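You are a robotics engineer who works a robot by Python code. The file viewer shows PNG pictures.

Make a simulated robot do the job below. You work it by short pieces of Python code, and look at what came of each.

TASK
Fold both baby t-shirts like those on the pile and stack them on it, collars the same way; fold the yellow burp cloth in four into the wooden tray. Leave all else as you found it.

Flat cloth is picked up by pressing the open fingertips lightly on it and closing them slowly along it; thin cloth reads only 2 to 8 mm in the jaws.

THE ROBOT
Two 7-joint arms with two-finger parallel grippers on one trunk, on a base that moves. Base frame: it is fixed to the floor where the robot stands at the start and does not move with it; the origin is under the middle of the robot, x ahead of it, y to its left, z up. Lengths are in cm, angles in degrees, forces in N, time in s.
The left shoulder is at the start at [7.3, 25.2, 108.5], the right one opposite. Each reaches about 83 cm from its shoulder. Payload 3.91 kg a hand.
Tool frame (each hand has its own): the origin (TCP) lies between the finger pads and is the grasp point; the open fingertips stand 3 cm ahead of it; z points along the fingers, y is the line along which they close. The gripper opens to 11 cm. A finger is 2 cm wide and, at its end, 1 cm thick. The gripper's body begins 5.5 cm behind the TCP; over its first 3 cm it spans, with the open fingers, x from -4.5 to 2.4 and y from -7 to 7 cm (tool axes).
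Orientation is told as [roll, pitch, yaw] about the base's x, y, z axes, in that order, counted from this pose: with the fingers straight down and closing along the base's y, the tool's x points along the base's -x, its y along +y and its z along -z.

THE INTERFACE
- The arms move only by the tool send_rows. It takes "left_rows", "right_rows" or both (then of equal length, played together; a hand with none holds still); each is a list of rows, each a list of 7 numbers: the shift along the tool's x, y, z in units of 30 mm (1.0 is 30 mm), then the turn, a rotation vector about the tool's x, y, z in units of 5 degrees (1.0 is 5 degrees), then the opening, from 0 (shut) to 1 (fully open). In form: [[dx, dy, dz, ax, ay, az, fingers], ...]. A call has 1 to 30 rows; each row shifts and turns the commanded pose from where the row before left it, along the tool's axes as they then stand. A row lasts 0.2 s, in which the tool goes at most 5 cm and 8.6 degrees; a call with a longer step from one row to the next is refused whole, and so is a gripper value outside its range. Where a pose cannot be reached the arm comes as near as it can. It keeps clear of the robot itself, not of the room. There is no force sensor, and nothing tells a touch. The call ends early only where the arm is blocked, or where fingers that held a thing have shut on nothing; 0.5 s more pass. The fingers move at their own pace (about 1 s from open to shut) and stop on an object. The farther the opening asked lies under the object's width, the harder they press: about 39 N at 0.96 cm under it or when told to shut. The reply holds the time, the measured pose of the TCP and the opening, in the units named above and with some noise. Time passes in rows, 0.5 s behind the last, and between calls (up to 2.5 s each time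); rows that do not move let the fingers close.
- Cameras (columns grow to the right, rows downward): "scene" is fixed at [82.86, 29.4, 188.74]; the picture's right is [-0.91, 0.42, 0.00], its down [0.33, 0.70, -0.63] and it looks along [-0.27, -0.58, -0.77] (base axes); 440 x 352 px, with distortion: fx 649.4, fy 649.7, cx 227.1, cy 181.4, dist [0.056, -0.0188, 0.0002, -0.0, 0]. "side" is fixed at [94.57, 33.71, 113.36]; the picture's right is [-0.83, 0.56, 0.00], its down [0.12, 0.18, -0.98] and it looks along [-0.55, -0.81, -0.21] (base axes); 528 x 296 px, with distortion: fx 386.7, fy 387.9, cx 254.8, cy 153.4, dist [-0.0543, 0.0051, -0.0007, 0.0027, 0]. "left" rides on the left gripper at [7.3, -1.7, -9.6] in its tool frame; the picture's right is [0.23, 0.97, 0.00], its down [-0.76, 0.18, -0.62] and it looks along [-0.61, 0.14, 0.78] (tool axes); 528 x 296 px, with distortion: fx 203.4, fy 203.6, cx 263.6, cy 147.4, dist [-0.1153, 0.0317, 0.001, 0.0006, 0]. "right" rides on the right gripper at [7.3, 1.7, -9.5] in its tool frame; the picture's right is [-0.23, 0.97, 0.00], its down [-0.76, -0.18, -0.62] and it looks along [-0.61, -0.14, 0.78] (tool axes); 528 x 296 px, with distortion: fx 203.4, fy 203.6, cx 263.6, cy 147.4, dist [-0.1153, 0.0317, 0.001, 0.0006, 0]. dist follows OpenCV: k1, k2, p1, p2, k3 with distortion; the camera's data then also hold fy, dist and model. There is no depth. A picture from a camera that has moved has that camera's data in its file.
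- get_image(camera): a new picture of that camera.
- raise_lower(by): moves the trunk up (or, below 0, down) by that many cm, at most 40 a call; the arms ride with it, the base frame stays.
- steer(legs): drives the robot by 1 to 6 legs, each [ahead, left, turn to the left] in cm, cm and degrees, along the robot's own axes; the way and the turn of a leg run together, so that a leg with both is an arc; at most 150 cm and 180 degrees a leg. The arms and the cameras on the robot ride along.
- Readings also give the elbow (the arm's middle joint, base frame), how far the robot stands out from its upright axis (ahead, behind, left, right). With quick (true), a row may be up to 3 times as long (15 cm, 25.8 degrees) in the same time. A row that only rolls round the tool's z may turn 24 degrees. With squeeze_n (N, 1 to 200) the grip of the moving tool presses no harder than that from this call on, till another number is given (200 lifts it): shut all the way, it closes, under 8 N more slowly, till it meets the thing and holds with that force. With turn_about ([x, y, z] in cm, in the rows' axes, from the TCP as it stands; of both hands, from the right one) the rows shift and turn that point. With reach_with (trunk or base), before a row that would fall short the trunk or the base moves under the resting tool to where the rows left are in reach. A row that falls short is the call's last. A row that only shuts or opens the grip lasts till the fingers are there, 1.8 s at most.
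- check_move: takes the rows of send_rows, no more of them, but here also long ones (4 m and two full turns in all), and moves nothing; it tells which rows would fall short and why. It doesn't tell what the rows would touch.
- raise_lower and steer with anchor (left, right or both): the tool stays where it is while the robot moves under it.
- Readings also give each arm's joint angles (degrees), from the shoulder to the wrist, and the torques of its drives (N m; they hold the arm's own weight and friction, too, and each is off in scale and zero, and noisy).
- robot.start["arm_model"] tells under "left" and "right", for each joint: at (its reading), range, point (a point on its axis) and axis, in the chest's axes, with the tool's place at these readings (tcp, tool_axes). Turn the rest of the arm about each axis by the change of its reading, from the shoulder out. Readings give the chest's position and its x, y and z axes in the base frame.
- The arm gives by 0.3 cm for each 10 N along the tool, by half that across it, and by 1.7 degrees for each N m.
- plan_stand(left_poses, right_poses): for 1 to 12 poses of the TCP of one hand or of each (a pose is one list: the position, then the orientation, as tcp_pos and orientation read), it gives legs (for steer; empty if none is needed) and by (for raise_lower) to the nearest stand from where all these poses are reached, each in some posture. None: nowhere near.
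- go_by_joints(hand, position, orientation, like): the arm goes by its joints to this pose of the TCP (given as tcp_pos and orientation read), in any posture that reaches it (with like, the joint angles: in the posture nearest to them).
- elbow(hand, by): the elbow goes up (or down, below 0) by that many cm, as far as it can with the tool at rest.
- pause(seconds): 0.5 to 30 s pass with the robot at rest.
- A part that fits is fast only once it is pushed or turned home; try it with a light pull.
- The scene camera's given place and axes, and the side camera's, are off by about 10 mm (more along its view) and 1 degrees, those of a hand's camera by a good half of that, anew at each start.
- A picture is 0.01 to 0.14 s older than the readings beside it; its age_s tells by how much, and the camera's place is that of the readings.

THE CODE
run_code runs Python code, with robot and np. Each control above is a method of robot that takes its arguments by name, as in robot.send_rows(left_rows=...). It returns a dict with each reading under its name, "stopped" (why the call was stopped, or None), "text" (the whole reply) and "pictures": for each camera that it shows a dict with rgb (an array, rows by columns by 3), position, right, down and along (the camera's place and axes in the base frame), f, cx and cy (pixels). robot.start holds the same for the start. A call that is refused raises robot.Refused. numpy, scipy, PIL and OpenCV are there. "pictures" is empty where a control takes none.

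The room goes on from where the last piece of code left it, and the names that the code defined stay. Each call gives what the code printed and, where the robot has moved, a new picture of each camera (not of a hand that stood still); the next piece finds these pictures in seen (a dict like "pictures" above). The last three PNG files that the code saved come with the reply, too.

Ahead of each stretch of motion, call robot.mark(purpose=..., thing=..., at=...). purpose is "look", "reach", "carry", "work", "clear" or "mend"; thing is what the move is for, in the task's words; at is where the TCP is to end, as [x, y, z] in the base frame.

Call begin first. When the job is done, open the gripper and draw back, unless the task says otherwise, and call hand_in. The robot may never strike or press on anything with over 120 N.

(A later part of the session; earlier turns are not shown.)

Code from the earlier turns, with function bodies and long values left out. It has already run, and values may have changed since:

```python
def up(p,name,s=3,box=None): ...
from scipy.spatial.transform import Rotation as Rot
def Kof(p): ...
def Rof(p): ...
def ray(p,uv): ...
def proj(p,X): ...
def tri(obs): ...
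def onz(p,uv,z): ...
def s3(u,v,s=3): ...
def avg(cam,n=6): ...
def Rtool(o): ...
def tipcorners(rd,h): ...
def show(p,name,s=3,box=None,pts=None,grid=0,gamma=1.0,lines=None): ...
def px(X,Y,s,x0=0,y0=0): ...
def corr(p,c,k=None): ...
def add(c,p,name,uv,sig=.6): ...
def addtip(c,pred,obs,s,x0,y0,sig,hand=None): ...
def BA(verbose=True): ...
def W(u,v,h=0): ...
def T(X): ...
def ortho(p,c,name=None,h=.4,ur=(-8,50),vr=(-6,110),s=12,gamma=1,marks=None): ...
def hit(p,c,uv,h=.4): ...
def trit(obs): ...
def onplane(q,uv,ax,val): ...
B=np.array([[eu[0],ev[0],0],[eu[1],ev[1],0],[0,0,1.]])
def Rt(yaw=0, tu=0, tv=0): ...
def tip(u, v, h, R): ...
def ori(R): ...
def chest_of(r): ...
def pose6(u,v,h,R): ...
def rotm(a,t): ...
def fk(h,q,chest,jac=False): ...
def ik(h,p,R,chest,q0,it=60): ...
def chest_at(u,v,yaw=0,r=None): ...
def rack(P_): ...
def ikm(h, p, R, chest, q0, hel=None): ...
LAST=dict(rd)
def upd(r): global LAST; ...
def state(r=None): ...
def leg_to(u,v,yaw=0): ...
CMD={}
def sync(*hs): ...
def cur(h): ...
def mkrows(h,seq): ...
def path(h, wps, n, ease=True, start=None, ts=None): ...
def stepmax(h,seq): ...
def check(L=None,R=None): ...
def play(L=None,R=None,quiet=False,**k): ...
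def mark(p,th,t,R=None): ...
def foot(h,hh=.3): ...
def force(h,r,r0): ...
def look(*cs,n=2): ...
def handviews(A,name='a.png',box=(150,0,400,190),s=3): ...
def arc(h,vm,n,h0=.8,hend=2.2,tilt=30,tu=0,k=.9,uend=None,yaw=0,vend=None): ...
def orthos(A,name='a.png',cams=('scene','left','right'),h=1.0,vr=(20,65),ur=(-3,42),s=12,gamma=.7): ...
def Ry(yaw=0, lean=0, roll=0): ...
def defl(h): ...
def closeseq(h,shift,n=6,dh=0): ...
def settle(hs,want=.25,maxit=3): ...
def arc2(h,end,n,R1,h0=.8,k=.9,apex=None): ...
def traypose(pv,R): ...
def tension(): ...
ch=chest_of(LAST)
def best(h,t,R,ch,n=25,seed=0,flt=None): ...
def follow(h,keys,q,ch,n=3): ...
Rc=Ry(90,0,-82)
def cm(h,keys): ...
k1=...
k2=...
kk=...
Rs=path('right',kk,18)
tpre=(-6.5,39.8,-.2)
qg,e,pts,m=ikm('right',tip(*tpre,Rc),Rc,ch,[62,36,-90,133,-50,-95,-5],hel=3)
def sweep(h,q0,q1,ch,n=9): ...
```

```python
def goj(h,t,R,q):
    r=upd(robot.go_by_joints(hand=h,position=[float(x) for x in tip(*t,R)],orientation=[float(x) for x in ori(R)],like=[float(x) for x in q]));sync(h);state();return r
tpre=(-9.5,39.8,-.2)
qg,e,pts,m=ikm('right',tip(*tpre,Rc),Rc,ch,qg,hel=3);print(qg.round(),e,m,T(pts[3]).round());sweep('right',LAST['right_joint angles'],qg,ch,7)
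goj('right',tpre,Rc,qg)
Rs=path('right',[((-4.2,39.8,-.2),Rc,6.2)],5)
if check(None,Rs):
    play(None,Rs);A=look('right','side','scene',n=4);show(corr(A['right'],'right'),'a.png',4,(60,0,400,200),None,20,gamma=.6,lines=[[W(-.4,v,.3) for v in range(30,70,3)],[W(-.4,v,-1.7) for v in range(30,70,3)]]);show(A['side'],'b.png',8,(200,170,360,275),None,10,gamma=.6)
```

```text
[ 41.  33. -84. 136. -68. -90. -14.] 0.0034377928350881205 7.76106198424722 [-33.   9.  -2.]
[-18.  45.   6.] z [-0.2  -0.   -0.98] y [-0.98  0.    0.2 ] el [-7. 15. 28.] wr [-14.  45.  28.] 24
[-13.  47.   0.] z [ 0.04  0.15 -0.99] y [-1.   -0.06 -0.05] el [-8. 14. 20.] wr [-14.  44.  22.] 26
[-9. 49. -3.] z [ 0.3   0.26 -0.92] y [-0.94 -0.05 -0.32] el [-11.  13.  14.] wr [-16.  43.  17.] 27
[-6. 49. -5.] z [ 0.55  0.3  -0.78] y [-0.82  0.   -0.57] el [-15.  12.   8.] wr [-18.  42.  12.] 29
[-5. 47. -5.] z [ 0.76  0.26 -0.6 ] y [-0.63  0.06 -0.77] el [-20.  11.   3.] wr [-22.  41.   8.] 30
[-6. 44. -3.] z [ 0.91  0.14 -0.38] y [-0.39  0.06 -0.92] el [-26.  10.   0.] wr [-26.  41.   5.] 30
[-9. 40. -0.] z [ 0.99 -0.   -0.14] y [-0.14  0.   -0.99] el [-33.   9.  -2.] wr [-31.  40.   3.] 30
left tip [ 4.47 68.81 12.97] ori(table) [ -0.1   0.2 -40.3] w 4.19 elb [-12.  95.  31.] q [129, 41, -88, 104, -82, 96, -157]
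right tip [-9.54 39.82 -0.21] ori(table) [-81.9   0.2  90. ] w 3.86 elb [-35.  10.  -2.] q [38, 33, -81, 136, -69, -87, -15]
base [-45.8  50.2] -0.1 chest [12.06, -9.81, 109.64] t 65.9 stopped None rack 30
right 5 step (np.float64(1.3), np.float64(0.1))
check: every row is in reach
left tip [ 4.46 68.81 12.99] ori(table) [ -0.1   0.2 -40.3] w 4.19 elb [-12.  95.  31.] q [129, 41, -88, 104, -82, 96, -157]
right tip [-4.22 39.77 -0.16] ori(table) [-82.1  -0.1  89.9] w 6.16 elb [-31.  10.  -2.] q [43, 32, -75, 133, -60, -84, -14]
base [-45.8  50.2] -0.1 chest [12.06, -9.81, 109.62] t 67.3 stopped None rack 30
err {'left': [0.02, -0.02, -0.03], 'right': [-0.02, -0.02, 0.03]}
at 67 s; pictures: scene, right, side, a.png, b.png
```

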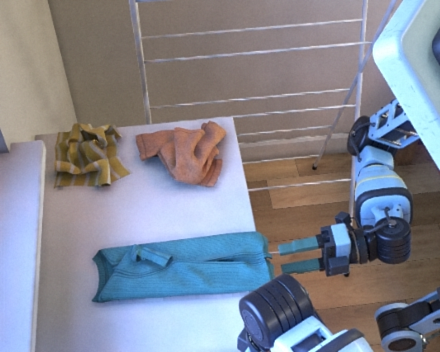

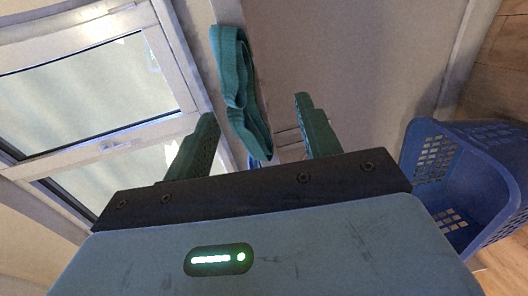

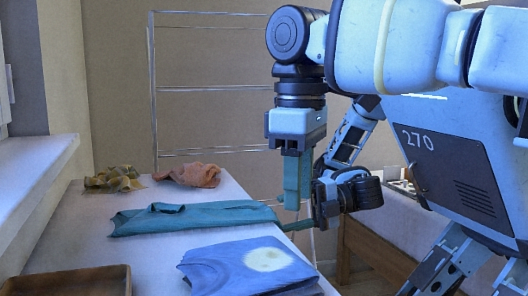

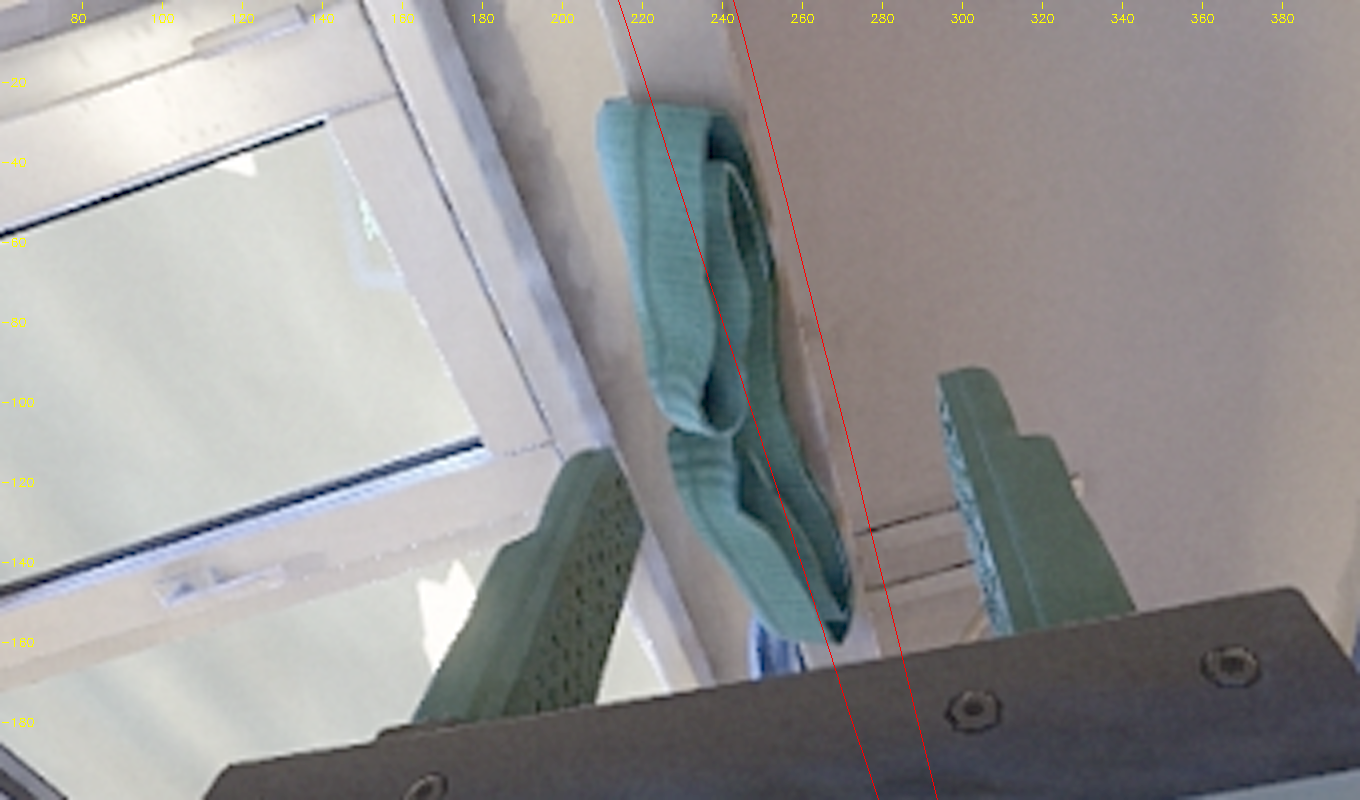

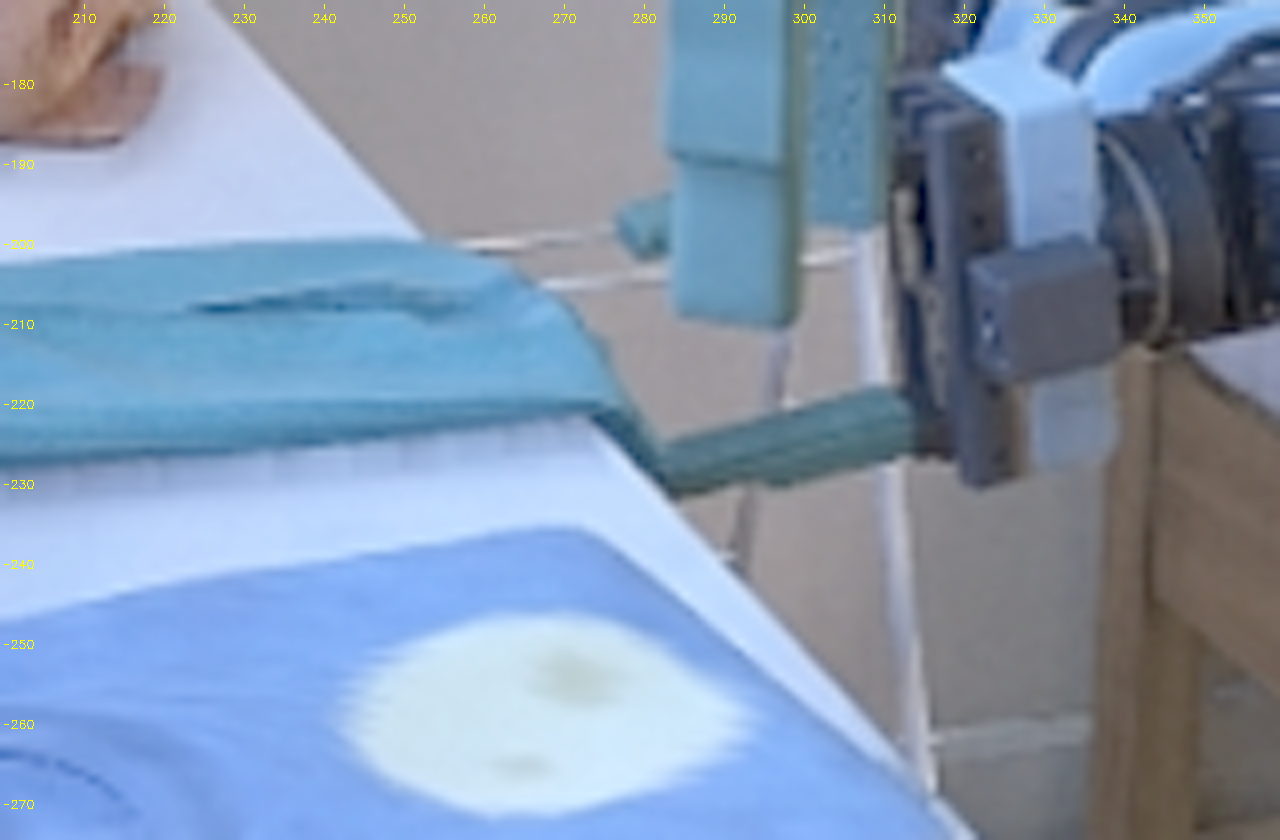

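```python
q_=corr(A['right'],'right')
for uv in[(237,108),(256,105),(240,28),(270,159)]: print(uv,onplane(q_,uv,0,-2.3))
print('edge',onplane(q_,(216,20),0,-.4),onplane(q_,(243,20),0,-.4))
vc=float(np.clip(onplane(q_,(237,108),0,-2.3)[1],39.3,40.5))
Rs=path('right',[((-.6,vc,-.2),Rc,6.2)],4)
Rs+=path('right',[((-1.0,vc,.8),Rc,0)],7,False,Rs[-1]);Rs+=Rs[-1:]
mark('reach','teal baby t-shirt',Rs[-1][0],Rc)
if check(None,Rs):
    play(None,Rs);A=look('right','side',n=3);show(A['right'],'a.png',5,(160,0,360,190),gamma=.6)
    k2=[((-2,vc,2),Ry(90,0,-60)),((-4,vc,3),Ry(90,0,-30)),((-8,vc,3),Ry(90,0,-10)),((-18,vc,4),Ry(90,0,10))]
    check(None,path('right',[(k[0],k[1],0) for k in k2],22))
```

```text
(237, 108) [-2.3 39.7  1.2]
(256, 105) [-2.3 39.9 -0.4]
(240, 28) [-2.3 34.  -0.9]
(270, 159) [-2.3 46.1 -0.2]
edge [-0.4 33.2  0.6] [-0.4 33.7 -1.3]
right 12 step (np.float64(1.1), np.float64(0.0))
check: every row is in reach
left tip [ 4.45 68.81 12.98] ori(table) [ -0.1   0.2 -40.3] w 4.19 elb [-12.  95.  31.] q [129, 41, -88, 104, -82, 96, -157]
right tip [-0.95 39.72  1.05] ori(table) [-82.7  -0.4  89.9] w 0.53 elb [-30.  10.  -1.] q [46, 31, -71, 131, -55, -82, -16]
base [-45.8  50.2] -0.1 chest [12.05, -9.81, 109.62] t 69.8 stopped None rack 30
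err {'left': [0.01, -0.02, -0.04], 'right': [0.05, 0.02, 0.21]}
right 22 step (np.float64(1.7), np.float64(5.2))
check: every row is in reach
at 70 s; pictures: scene, right, side, a.png
```

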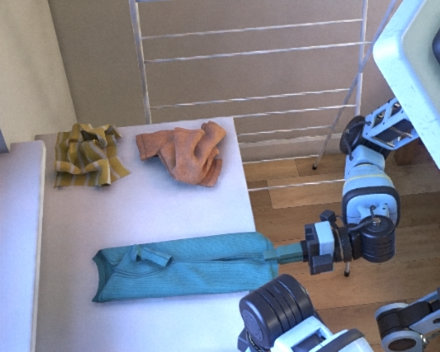

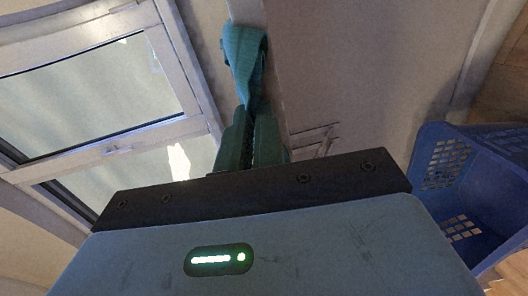

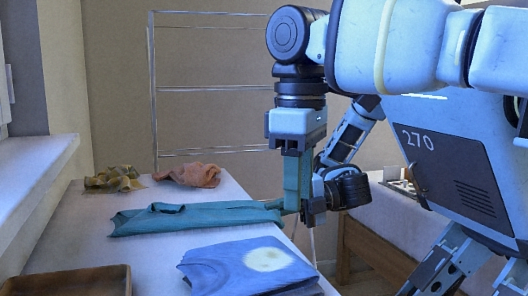

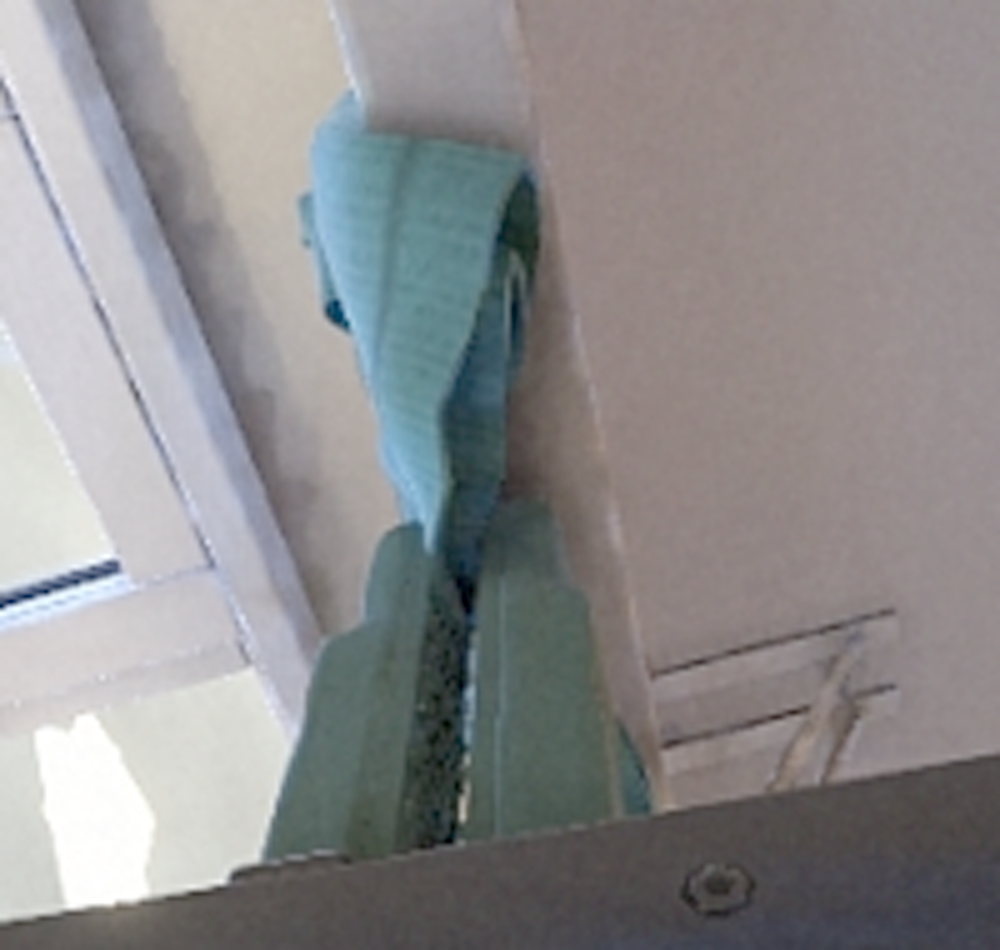

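```python
Rs=path('right',[((-2.2,vc,3),Ry(90,0,-68),0),((-6,vc,8),Ry(90,0,-42),0),((-12,vc,12.5),Ry(90,0,-18),0)],18)
if check(None,Rs):
    mark('work','teal baby t-shirt',Rs[-1][0],Rs[-1][1]);play(None,Rs)
    A=look('right','side','scene',n=3);show(A['side'],'b.png',6,(140,120,360,270),None,10,gamma=.6);orthos(A,'c.png',('scene',),h=.8,vr=(25,55),ur=(-15,25),s=20)
```

```text
right 18 step (np.float64(1.2), np.float64(4.4))
check: right hand would fall short: row 7, 8, 9, 10, 11, 12, 13, 14, 15, 16, 17, 18 (row 7: joint 4 at its end (1 is at the shoulder); short by 1.1 cm and 4.0 degrees; the last pose is in reach with the trunk moved by -5.0 cm; with reach_with the robot looks for a place from which the rows are in reach)
at 70 s; pictures: scene, side
```

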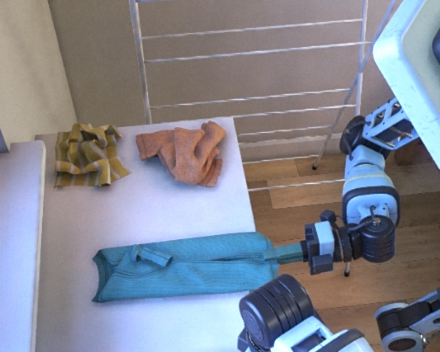

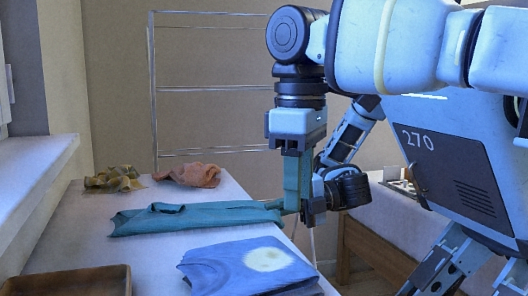

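```python
Rs=path('right',[((-1.5,vc,2.3),Ry(90,0,-62),0),((-2.5,vc,4),Ry(90,0,-35),0),((-6.5,vc,8),Ry(90,0,-12),0),((-12,vc,12.5),Ry(90,0,0),0)],21)
if check(None,Rs):
    mark('work','teal baby t-shirt',Rs[-1][0],Rs[-1][1]);play(None,Rs)
    A=look('right','side','scene',n=3);show(A['side'],'b.png',6,(140,120,360,270),None,10,gamma=.6);orthos(A,'c.png',('scene',),h=.8,vr=(25,55),ur=(-15,25),s=20)
```

```text
right 21 step (np.float64(1.6), np.float64(5.0))
check: every row is in reach
left tip [ 4.47 68.81 12.97] ori(table) [ -0.1   0.2 -40.3] w 4.19 elb [-12.  95.  31.] q [129, 41, -88, 104, -82, 96, -157]
right tip [-12.11  39.62  12.45] ori(table) [-0.3 -0.2 90. ] w 0.46 elb [-9.  9. 29.] q [123, 33, -77, 133, 101, -99, 11]
base [-45.8  50.2] -0.1 chest [12.03, -9.8, 109.7] t 75.8 stopped None rack 18
err {'left': [0.03, -0.01, -0.05], 'right': [-0.13, -0.09, -0.05]}
at 76 s; pictures: scene, right, side, b.png, c.png
```

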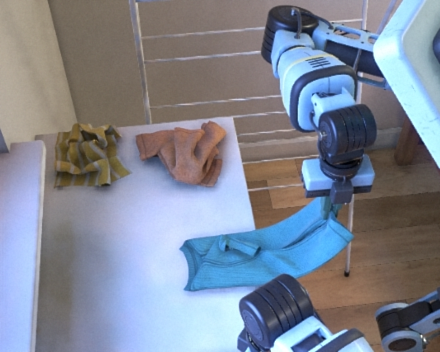

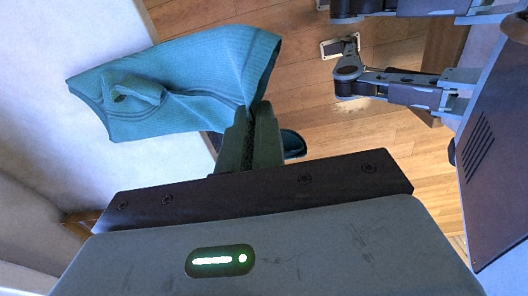

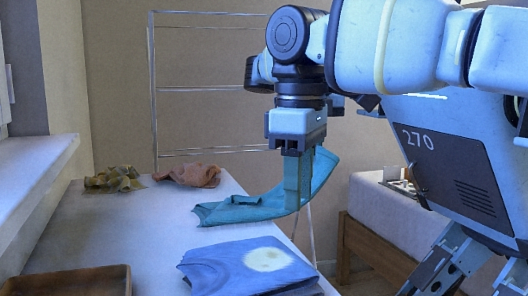

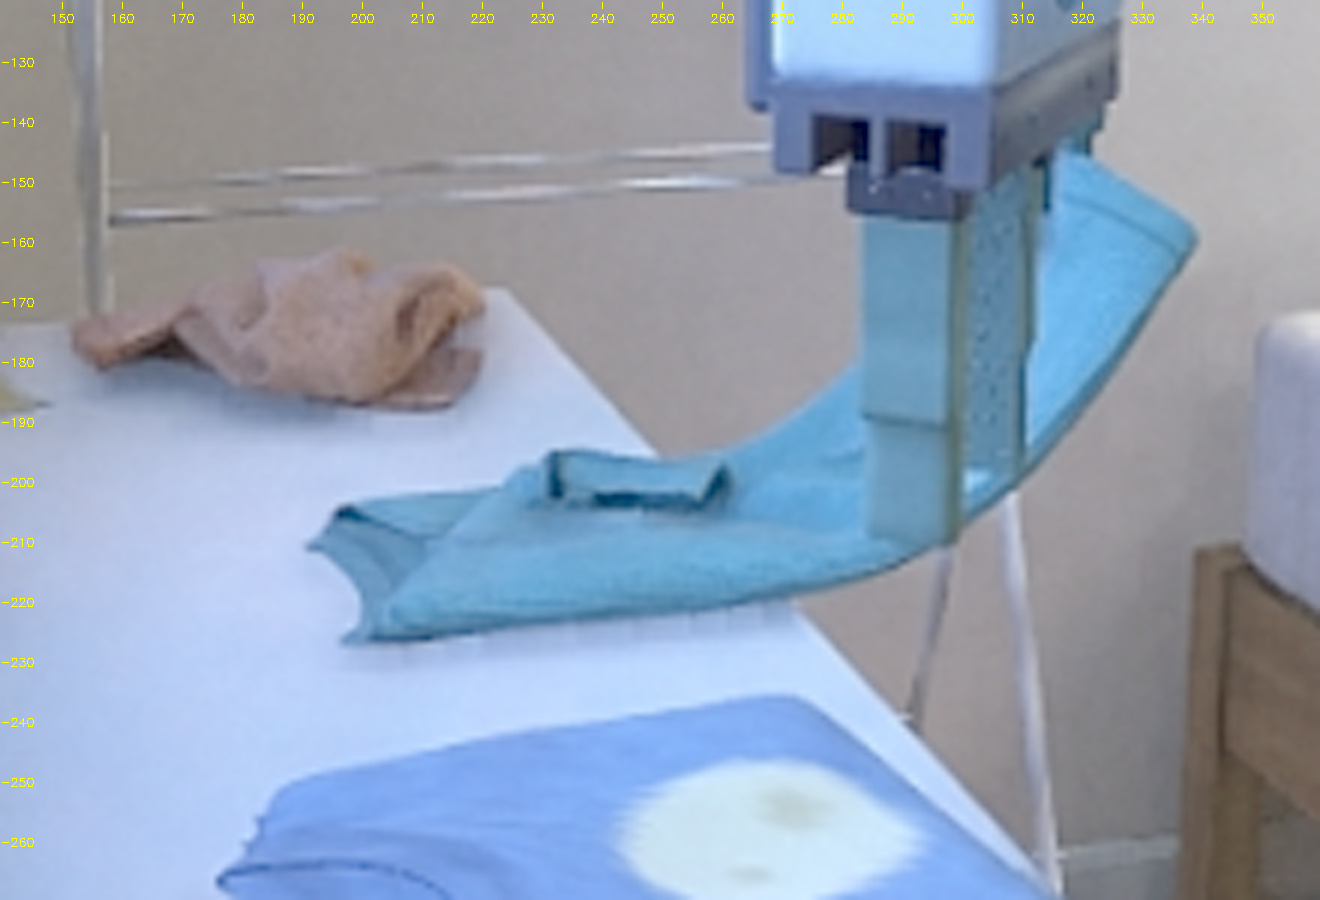

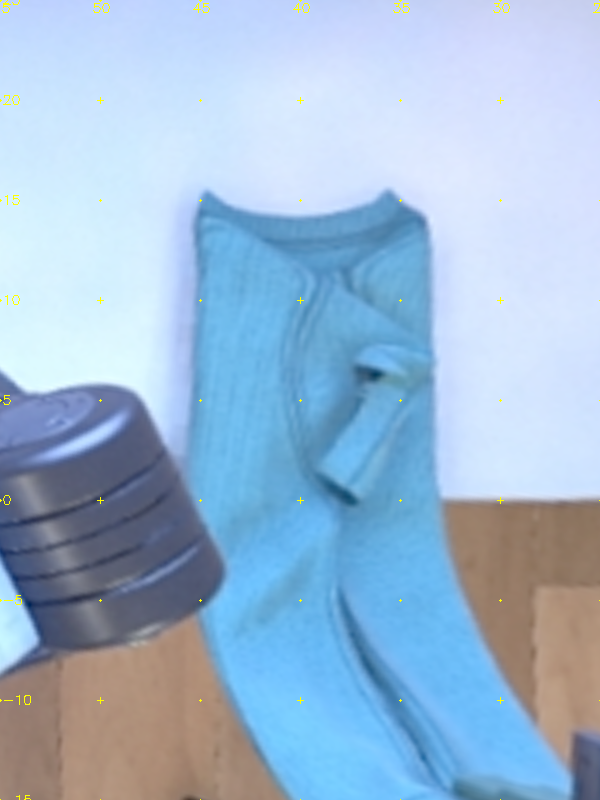

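```python
Rs=path('right',[((-13.3,vc,13.1),Ry(90,0,2),0),((-7,vc,16.5),Ry(90,0,5),0),((1.5,vc,16.3),Ry(90,0,9),0),((8,vc,11),Ry(90,0,13),0),((10.6,vc,6),Ry(90,0,16),0),((11,vc,3.2),Ry(90,0,18),0)],24,ts=[0,3,8,12.5,17,21,24])
if check(None,Rs):
    mark('work','teal baby t-shirt',Rs[-1][0],Rs[-1][1]);play(None,Rs)
    A=look('right','side','scene',n=3);show(A['side'],'b.png',8,(170,160,330,260),None,10,gamma=.6);orthos(A,'c.png',('scene','right'),h=1.5,vr=(25,55),ur=(-10,25),s=20)
```

```text
right 24 step (np.float64(2.6), np.float64(1.1))
check: every row is in reach
left tip [ 4.47 68.81 12.99] ori(table) [ -0.1   0.2 -40.3] w 4.19 elb [-12.  95.  31.] q [129, 41, -88, 104, -82, 96, -157]
right tip [10.92 39.65  3.16] ori(table) [17.6 -0.4 89.9] w 0.46 elb [-6. 19. 25.] q [117, 15, -90, 61, 101, -100, -43]
base [-45.8  50.2] -0.1 chest [12.04, -9.8, 109.61] t 81.1 stopped None rack 29
err {'left': [0.03, -0.01, -0.03], 'right': [-0.1, -0.07, -0.03]}
at 81 s; pictures: scene, right, side, b.png, c.png
```

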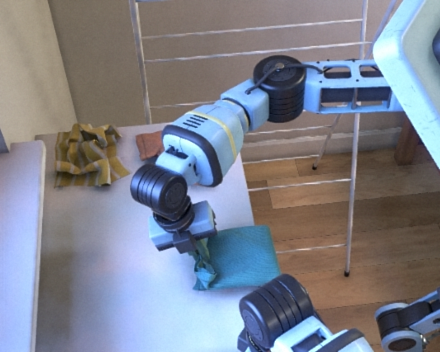

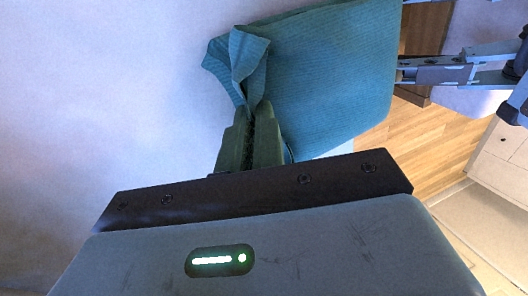

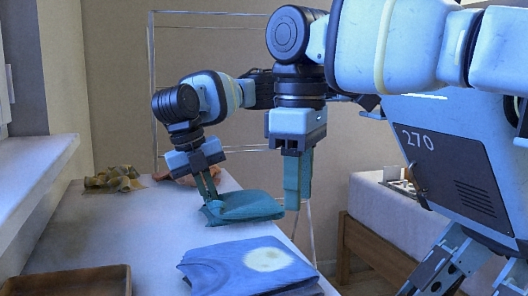

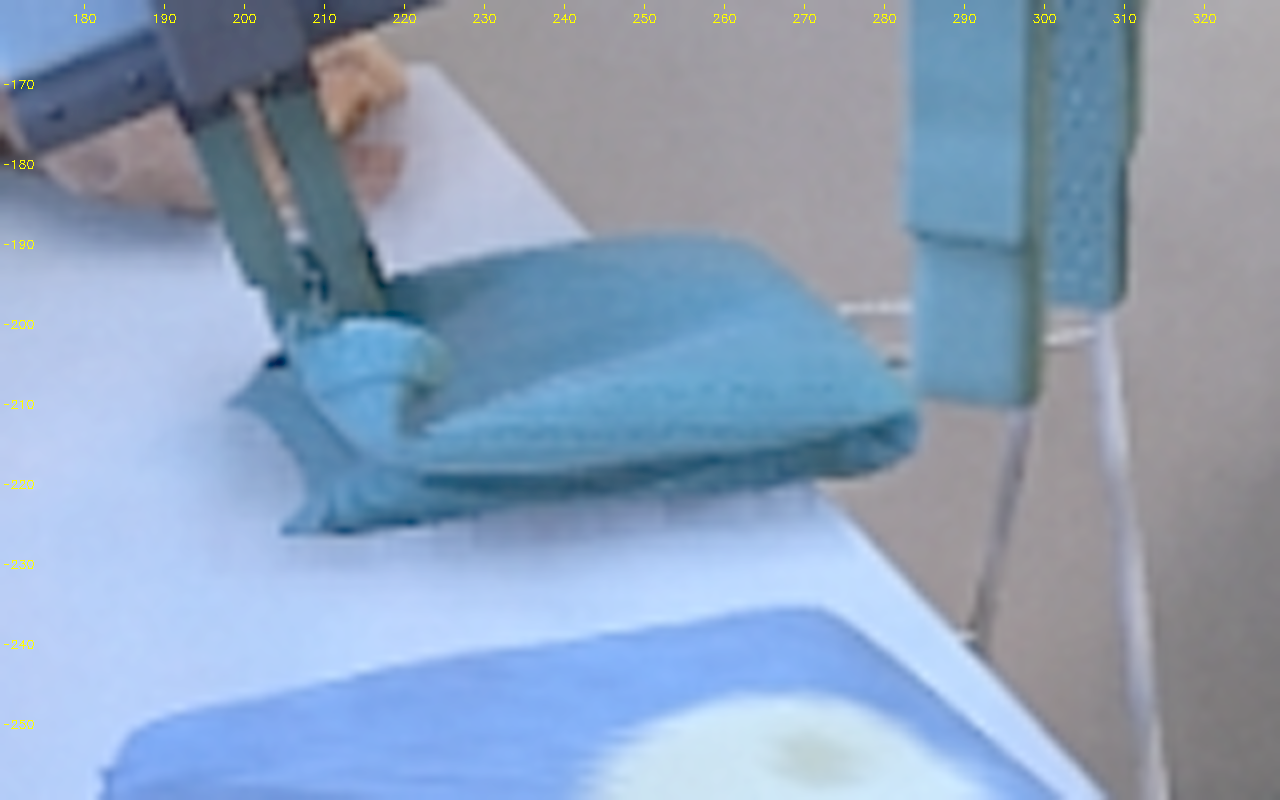

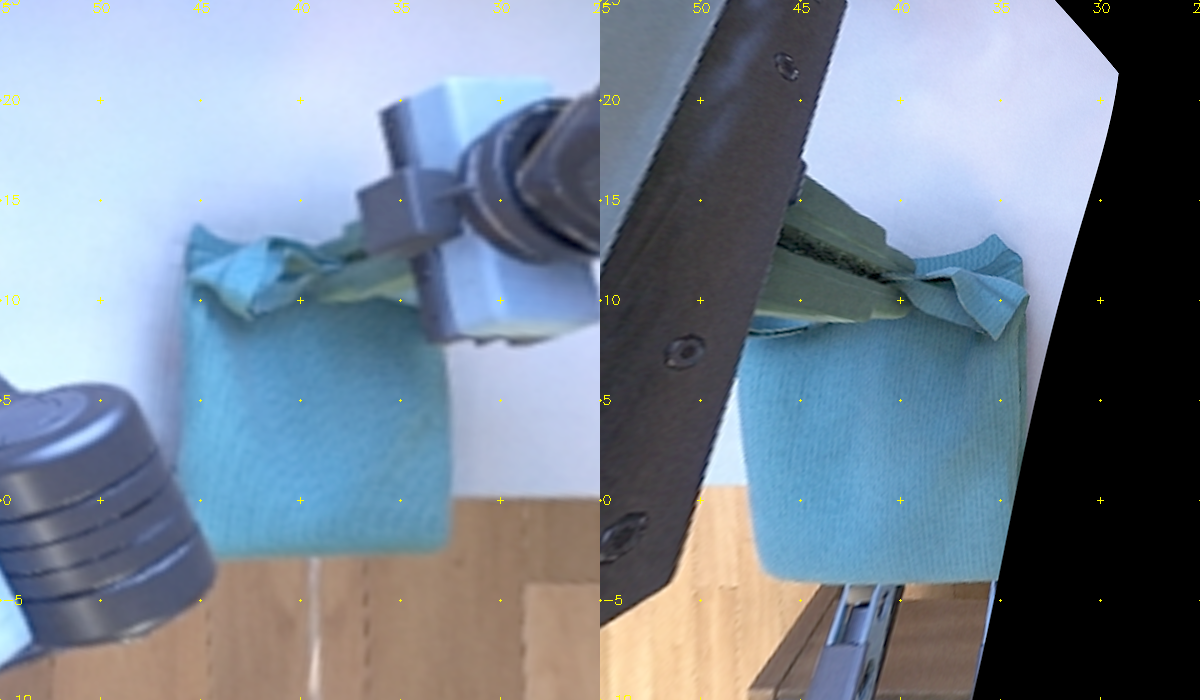

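```python
Rs=path('right',[((12.2,vc,2.9),Ry(90,0,14),3),((15.3,vc,2.9),Ry(90,0,8),3),((16.5,37.5,7),Ry(86,0,0),3),((14,28,14),Ry(70,0,-5),3)],17,ts=[0,4,8,12,17])
if check(None,Rs):
    mark('clear','teal baby t-shirt',Rs[-1][0],Rs[-1][1]);play(None,Rs)
    A=look('right','side','scene',n=3);show(A['side'],'b.png',8,(170,160,330,260),None,10,gamma=.6);orthos(A,'c.png',('scene','right'),h=2,vr=(25,55),ur=(-10,25),s=20)
```

```text
right 17 step (np.float64(2.4), np.float64(3.6))
check: every row is in reach
left tip [ 4.47 68.82 13.  ] ori(table) [ -0.1   0.2 -40.3] w 4.19 elb [-12.  95.  31.] q [129, 41, -88, 104, -82, 96, -157]
right tip [13.93 27.99 14.  ] ori(table) [-4.9 -0.4 70.3] w 2.97 elb [-10.   8.  32.] q [130, 36, -89, 84, 92, -95, -22]
base [-45.8  50.2] -0.1 chest [12.08, -9.79, 109.51] t 85.1 stopped None rack 16
err {'left': [0.02, -0.0, -0.02], 'right': [-0.08, -0.03, 0.0]}
at 85 s; pictures: scene, right, side, b.png, c.png
```

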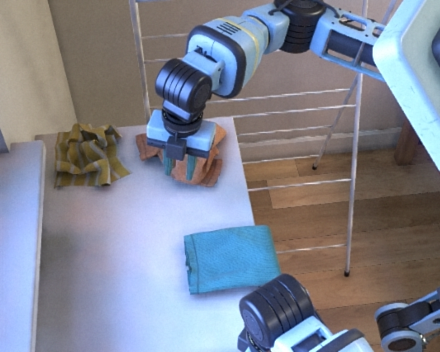

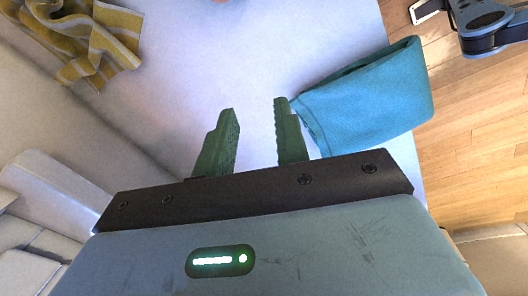

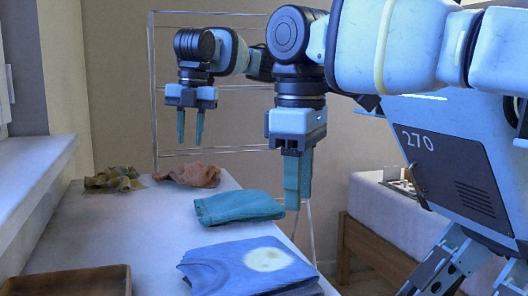

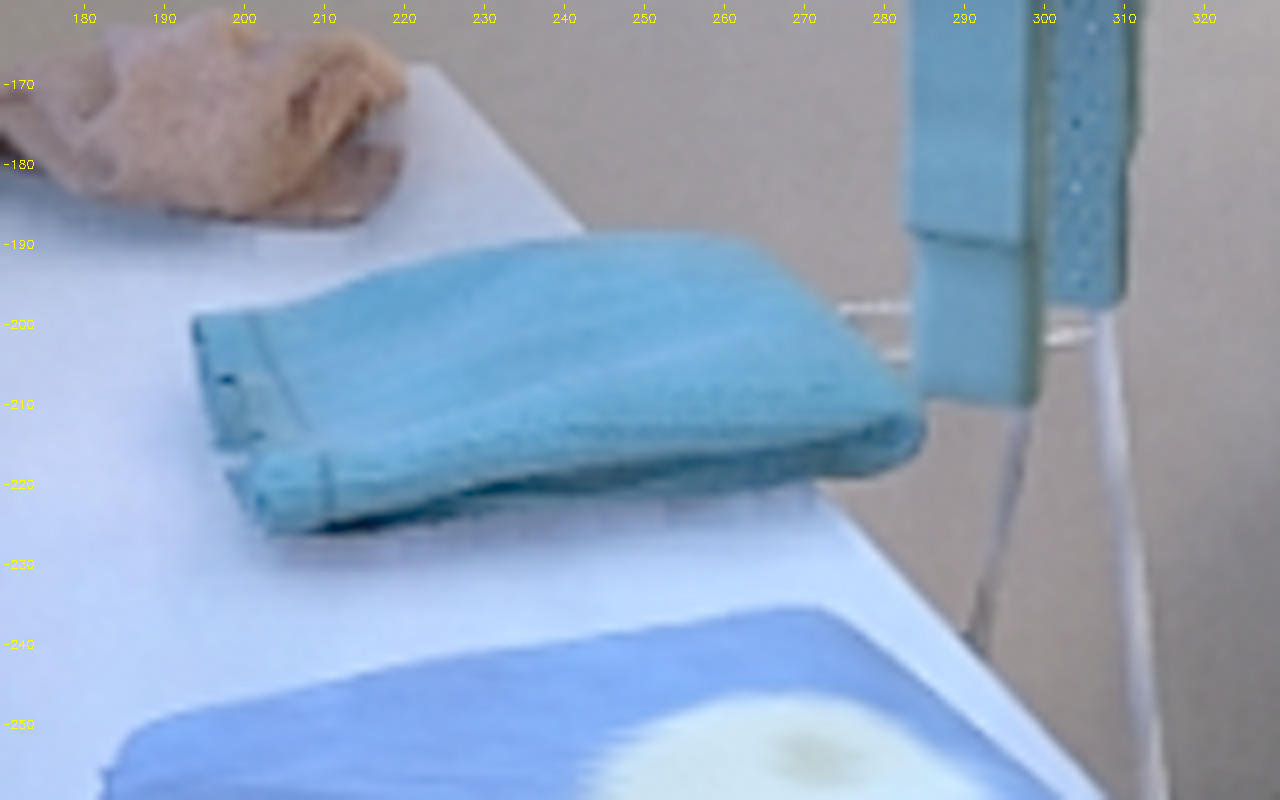

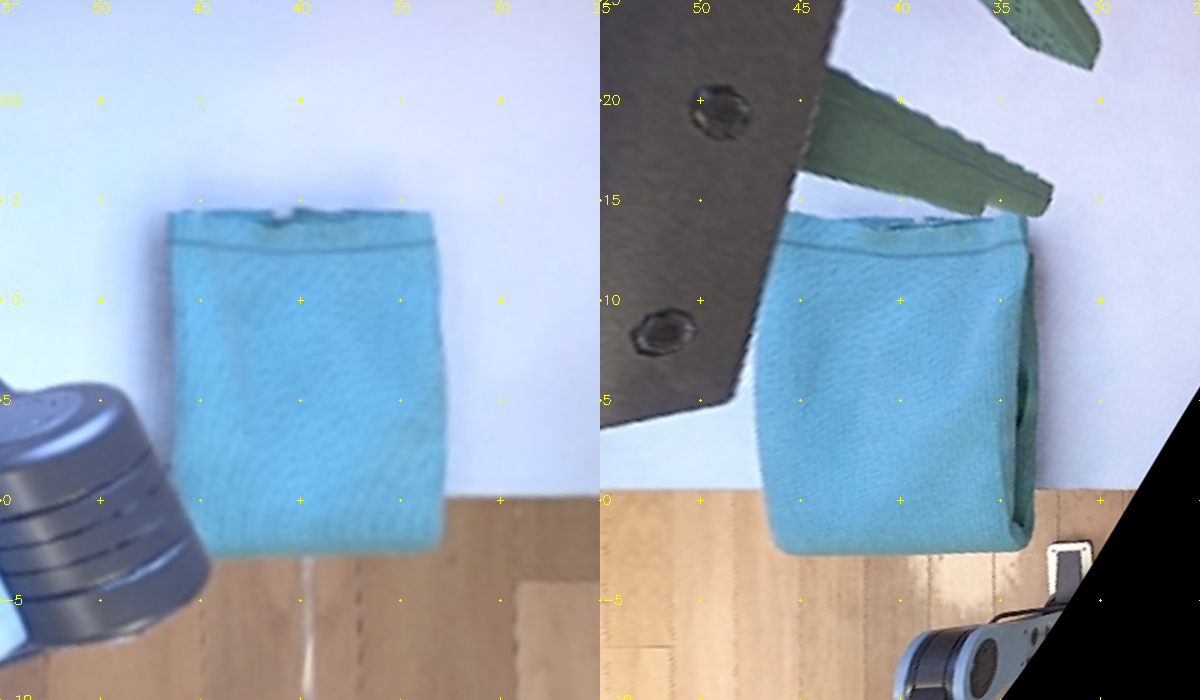

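```python
ch=chest_of(LAST)
for pit in(80,65,50):
    print(pit)
    for q,m,el in best('left',(-1,39.8,2),Ry(90,0,-pit),ch,14)[:4]: print(q.round(),round(m),el.round())
def fine(h,keys,start=None,dmax=4.,amax=7.5):
    out=[];prev=start or cur(h)
    for k in keys:
        k=(np.array(k[0],float),k[1],k[2] if len(k)>2 else prev[2])
        n=int(np.ceil(max(np.linalg.norm(k[0]-prev[0])/dmax,np.degrees(Rot.from_matrix(prev[1].T@k[1]).magnitude())/amax,1)))
        out+=path(h,[k],n,False,prev);prev=k
    return out
for pit in(80,65,55):
    ks=[((-5,58,12),Ry(30),5),((-8,46,6),Ry(90,0,-10),6),((-7,41,1),Ry(90,0,-40),6),((-5,39.8,1),Ry(90,0,-pit),6),((-.6,39.8,1),Ry(90,0,-pit),6)]
    check(fine('left',ks))
ortho(A['side'],'side','a.png',h=3.9,vr=(52,80),ur=(-2,26),s=25,gamma=.8)
```

```text
80
[ 54.  -5. -79. 103. 124.  91. -21.] 18 [-25.  69.  -3.]
[ 44.  -8. -72. 103. -64. -82. 153.] 15 [-30.  68.  -4.]
[  88.   -7. -107.  103.  -22. -115. -172.] 0 [-11.  68.   9.]
65
[ 51. -10. -70. 107. 135.  95. -33.] 13 [-27.  67.  -3.]
[ 51. -10. -70. 107. -45. -95. 147.] 13 [-27.  67.  -3.]
[ 121.  -17. -119.  107.   31. -106. -138.] 6 [-7. 63. 26.]
[ 127.  -20. -122.  107. -143.  102.   47.] 3 [-8. 62. 29.]
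50
[ 123.  -11. -111.  108. -136.   97.   35.] 12 [-6. 66. 28.]
[ 123.  -11. -111.  108.   44.  -97. -145.] 12 [-6. 66. 28.]
[  52.  -16.  -62.  108.  -34. -104.  139.] 7 [-26.  64.  -2.]
[ 48. -18. -60. 108. 142. 101. -45.] 5 [-28.  63.  -2.]
left 32 step (np.float64(2.2), np.float64(7.0))
check: left hand would fall short: row 14, 15, 16 (row 14: the arm would meet the robot's body; short by 0.2 cm and 3.0 degrees; the last pose is in reach with the trunk moved by 10.0 cm; with reach_with the robot looks for a place from which the rows are in reach)
left 30 step (np.float64(2.2), np.float64(7.0))
check: left hand would fall short: row 28 (row 28: the arm would meet the robot's body; short by 0.3 cm and 3.0 degrees; another posture of the arm reaches the last pose; with reach_with the robot looks for a place from which the rows are in reach)
left 29 step (np.float64(2.2), np.float64(7.0))
check: every row is in reach
at 85 s; pictures: scene, side, a.png
```

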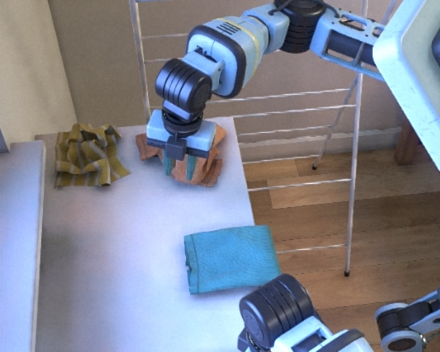

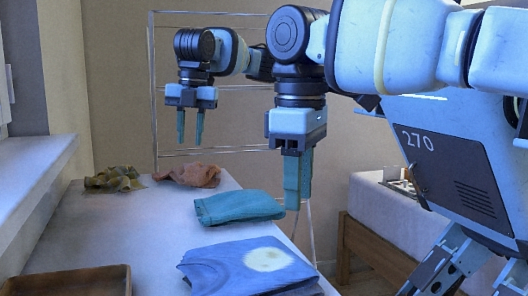

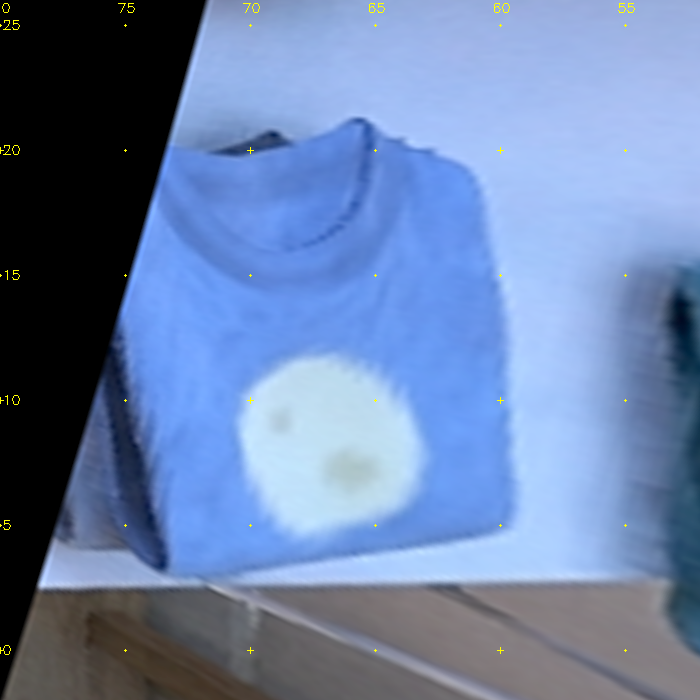

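```python
for pit in(60,57,55):
    Rp=Ry(90,0,-pit)
    ks=[((-4,58,12),Ry(30),5),((-7,46,6),Ry(85,0,-12),6),((-6,41,2.5),Ry(90,0,-38),7),((-3.5,39.6,2),Rp,7)]
    Ls=path('left',ks,29)
    if check(Ls+[((1,39.6,1.9),Rp,7)]): break
print(pit)
mark('reach','teal baby t-shirt',Ls[-1][0],Rp);play(Ls)
A=look('left','side','scene',n=3);show(corr(A['left'],'left'),'a.png',4,(100,0,440,200),None,20,gamma=.6,lines=[[W(-.4,v,.5) for v in range(30,70,3)],[W(-.4,v,-1.5) for v in range(30,70,3)]]);show(A['side'],'b.png',8,(170,160,330,260),None,10,gamma=.6)
```

```text
left 30 step (np.float64(4.5), np.float64(7.5))
check: every row is in reach
60
left tip [-3.58 39.54  2.03] ori(table) [-59.8   0.1  90. ] w 6.82 elb [-7. 64. 25.] q [118, -16, -114, 110, -147, 109, 39]
right tip [13.92 27.98 13.97] ori(table) [-4.8 -0.3 70.3] w 2.97 elb [-10.   8.  32.] q [130, 36, -89, 84, 92, -95, -22]
base [-45.8  50.2] -0.1 chest [12.07, -9.81, 109.53] t 91.7 stopped None rack 16
err {'left': [-0.08, -0.06, 0.04], 'right': [-0.07, -0.04, -0.03]}
at 92 s; pictures: scene, left, side, a.png, b.png
```

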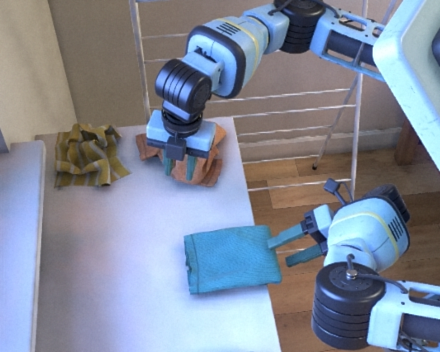

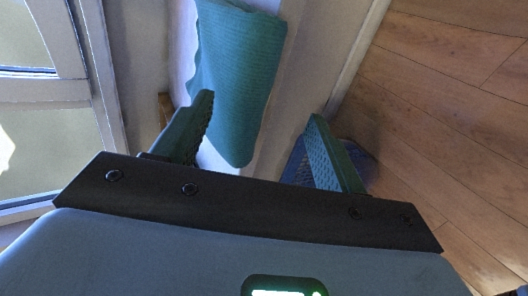

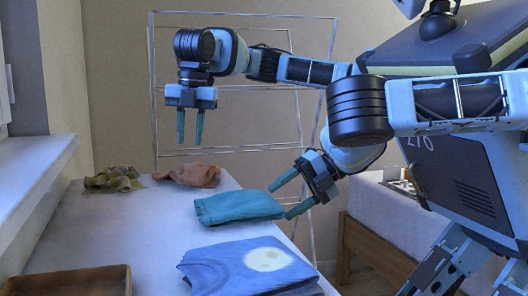

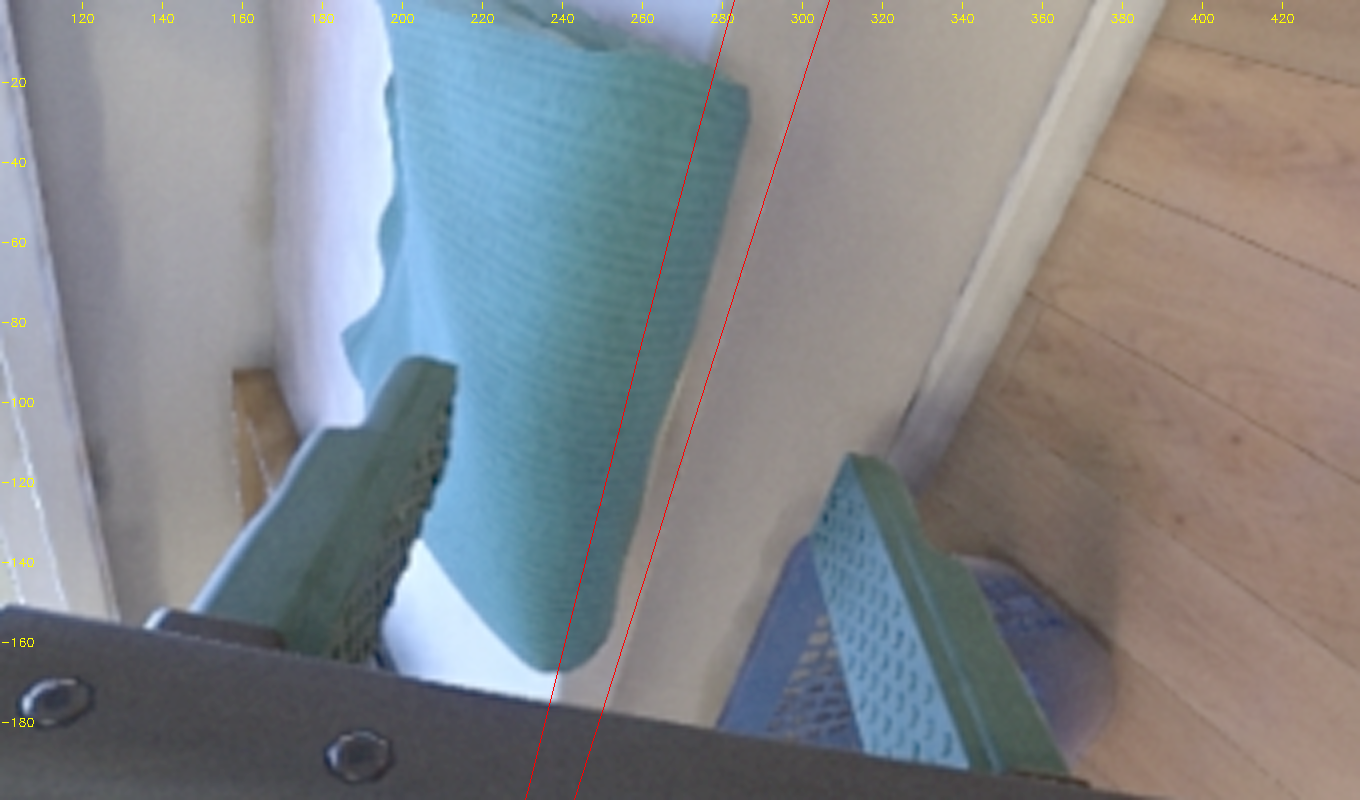

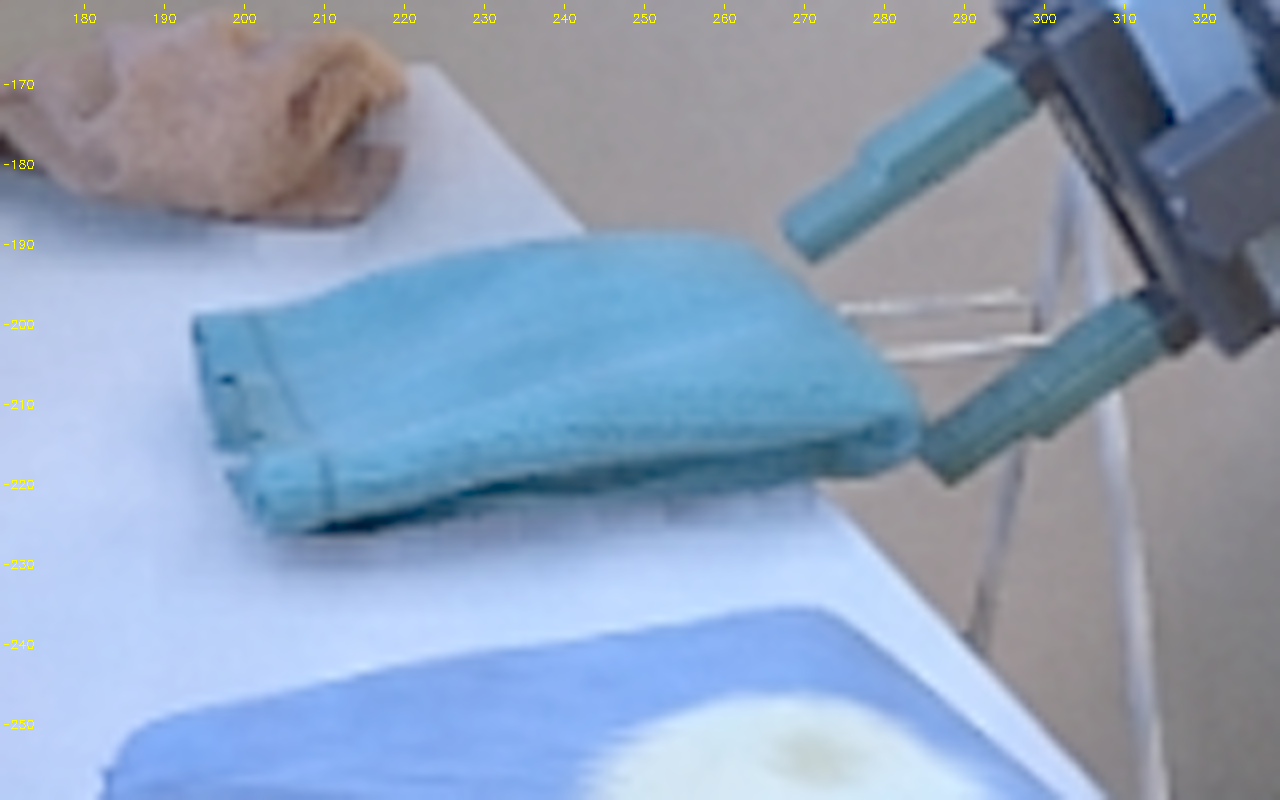

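```python
CMD['left']=(CMD['left'][0],CMD['left'][1],6.8)
Ls=path('left',[((.6,39.6,1.9),Rp,6.8)],4)
Ls+=path('left',[((-.7,39.6,1.5),Rp,0)],8,False,Ls[-1]);Ls+=Ls[-1:]
play(Ls)
A=look('left','side',n=3);show(A['left'],'a.png',4,(100,0,440,200),gamma=.6);show(A['side'],'b.png',8,(170,160,330,260),None,10,gamma=.6)
lift=[((.5,39.6,6),Ry(90,0,-48),0),((3,40,14),Ry(90,0,-25),0),((6,42,22),Ry(100,0,0),0)]
turn=[((8,50,22.5),Ry(160),0),((10,60,22.5),Ry(220),0),((13,67,22.5),Ry(275,0,10),0)]
lay=[((14,67.3,18),Ry(275,0,25),0),((10,67,12),Ry(275,0,42),0),((6.3,66.7,5.8),Ry(275,0,55),0),((0,66.2,6),Ry(275,0,55),0)]
check(fine('left',lift));check(fine('left',lift+turn));check(fine('left',lift+turn+lay))
```

```text
left tip [-0.65 39.59  1.7 ] ori(table) [-60.2   0.2  90.2] w 0.9 elb [-7. 64. 26.] q [122, -15, -117, 107, -145, 102, 40]
right tip [13.92 27.98 13.99] ori(table) [-4.9 -0.3 70.3] w 2.97 elb [-10.   8.  32.] q [130, 36, -89, 84, 92, -95, -22]
base [-45.8  50.2] -0.1 chest [12.04, -9.79, 109.65] t 94.7 stopped None rack 16
err {'left': [0.05, -0.01, 0.19], 'right': [-0.08, -0.03, -0.01]}
left 10 step (np.float64(2.6), np.float64(6.7))
check: every row is in reach
left 36 step (np.float64(2.6), np.float64(7.0))
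check: every row is in reach
left 45 step (np.float64(4.0), np.float64(7.5))
check: left hand would fall short: row 22, 23 (row 22: joint 5, 7 at its end (1 is at the shoulder); short by 0.8 cm and 2.0 degrees; the last pose is in reach with the trunk moved by 5.0 cm; with reach_with the robot looks for a place from which the rows are in reach)
at 95 s; pictures: scene, left, side, a.png, b.png
```

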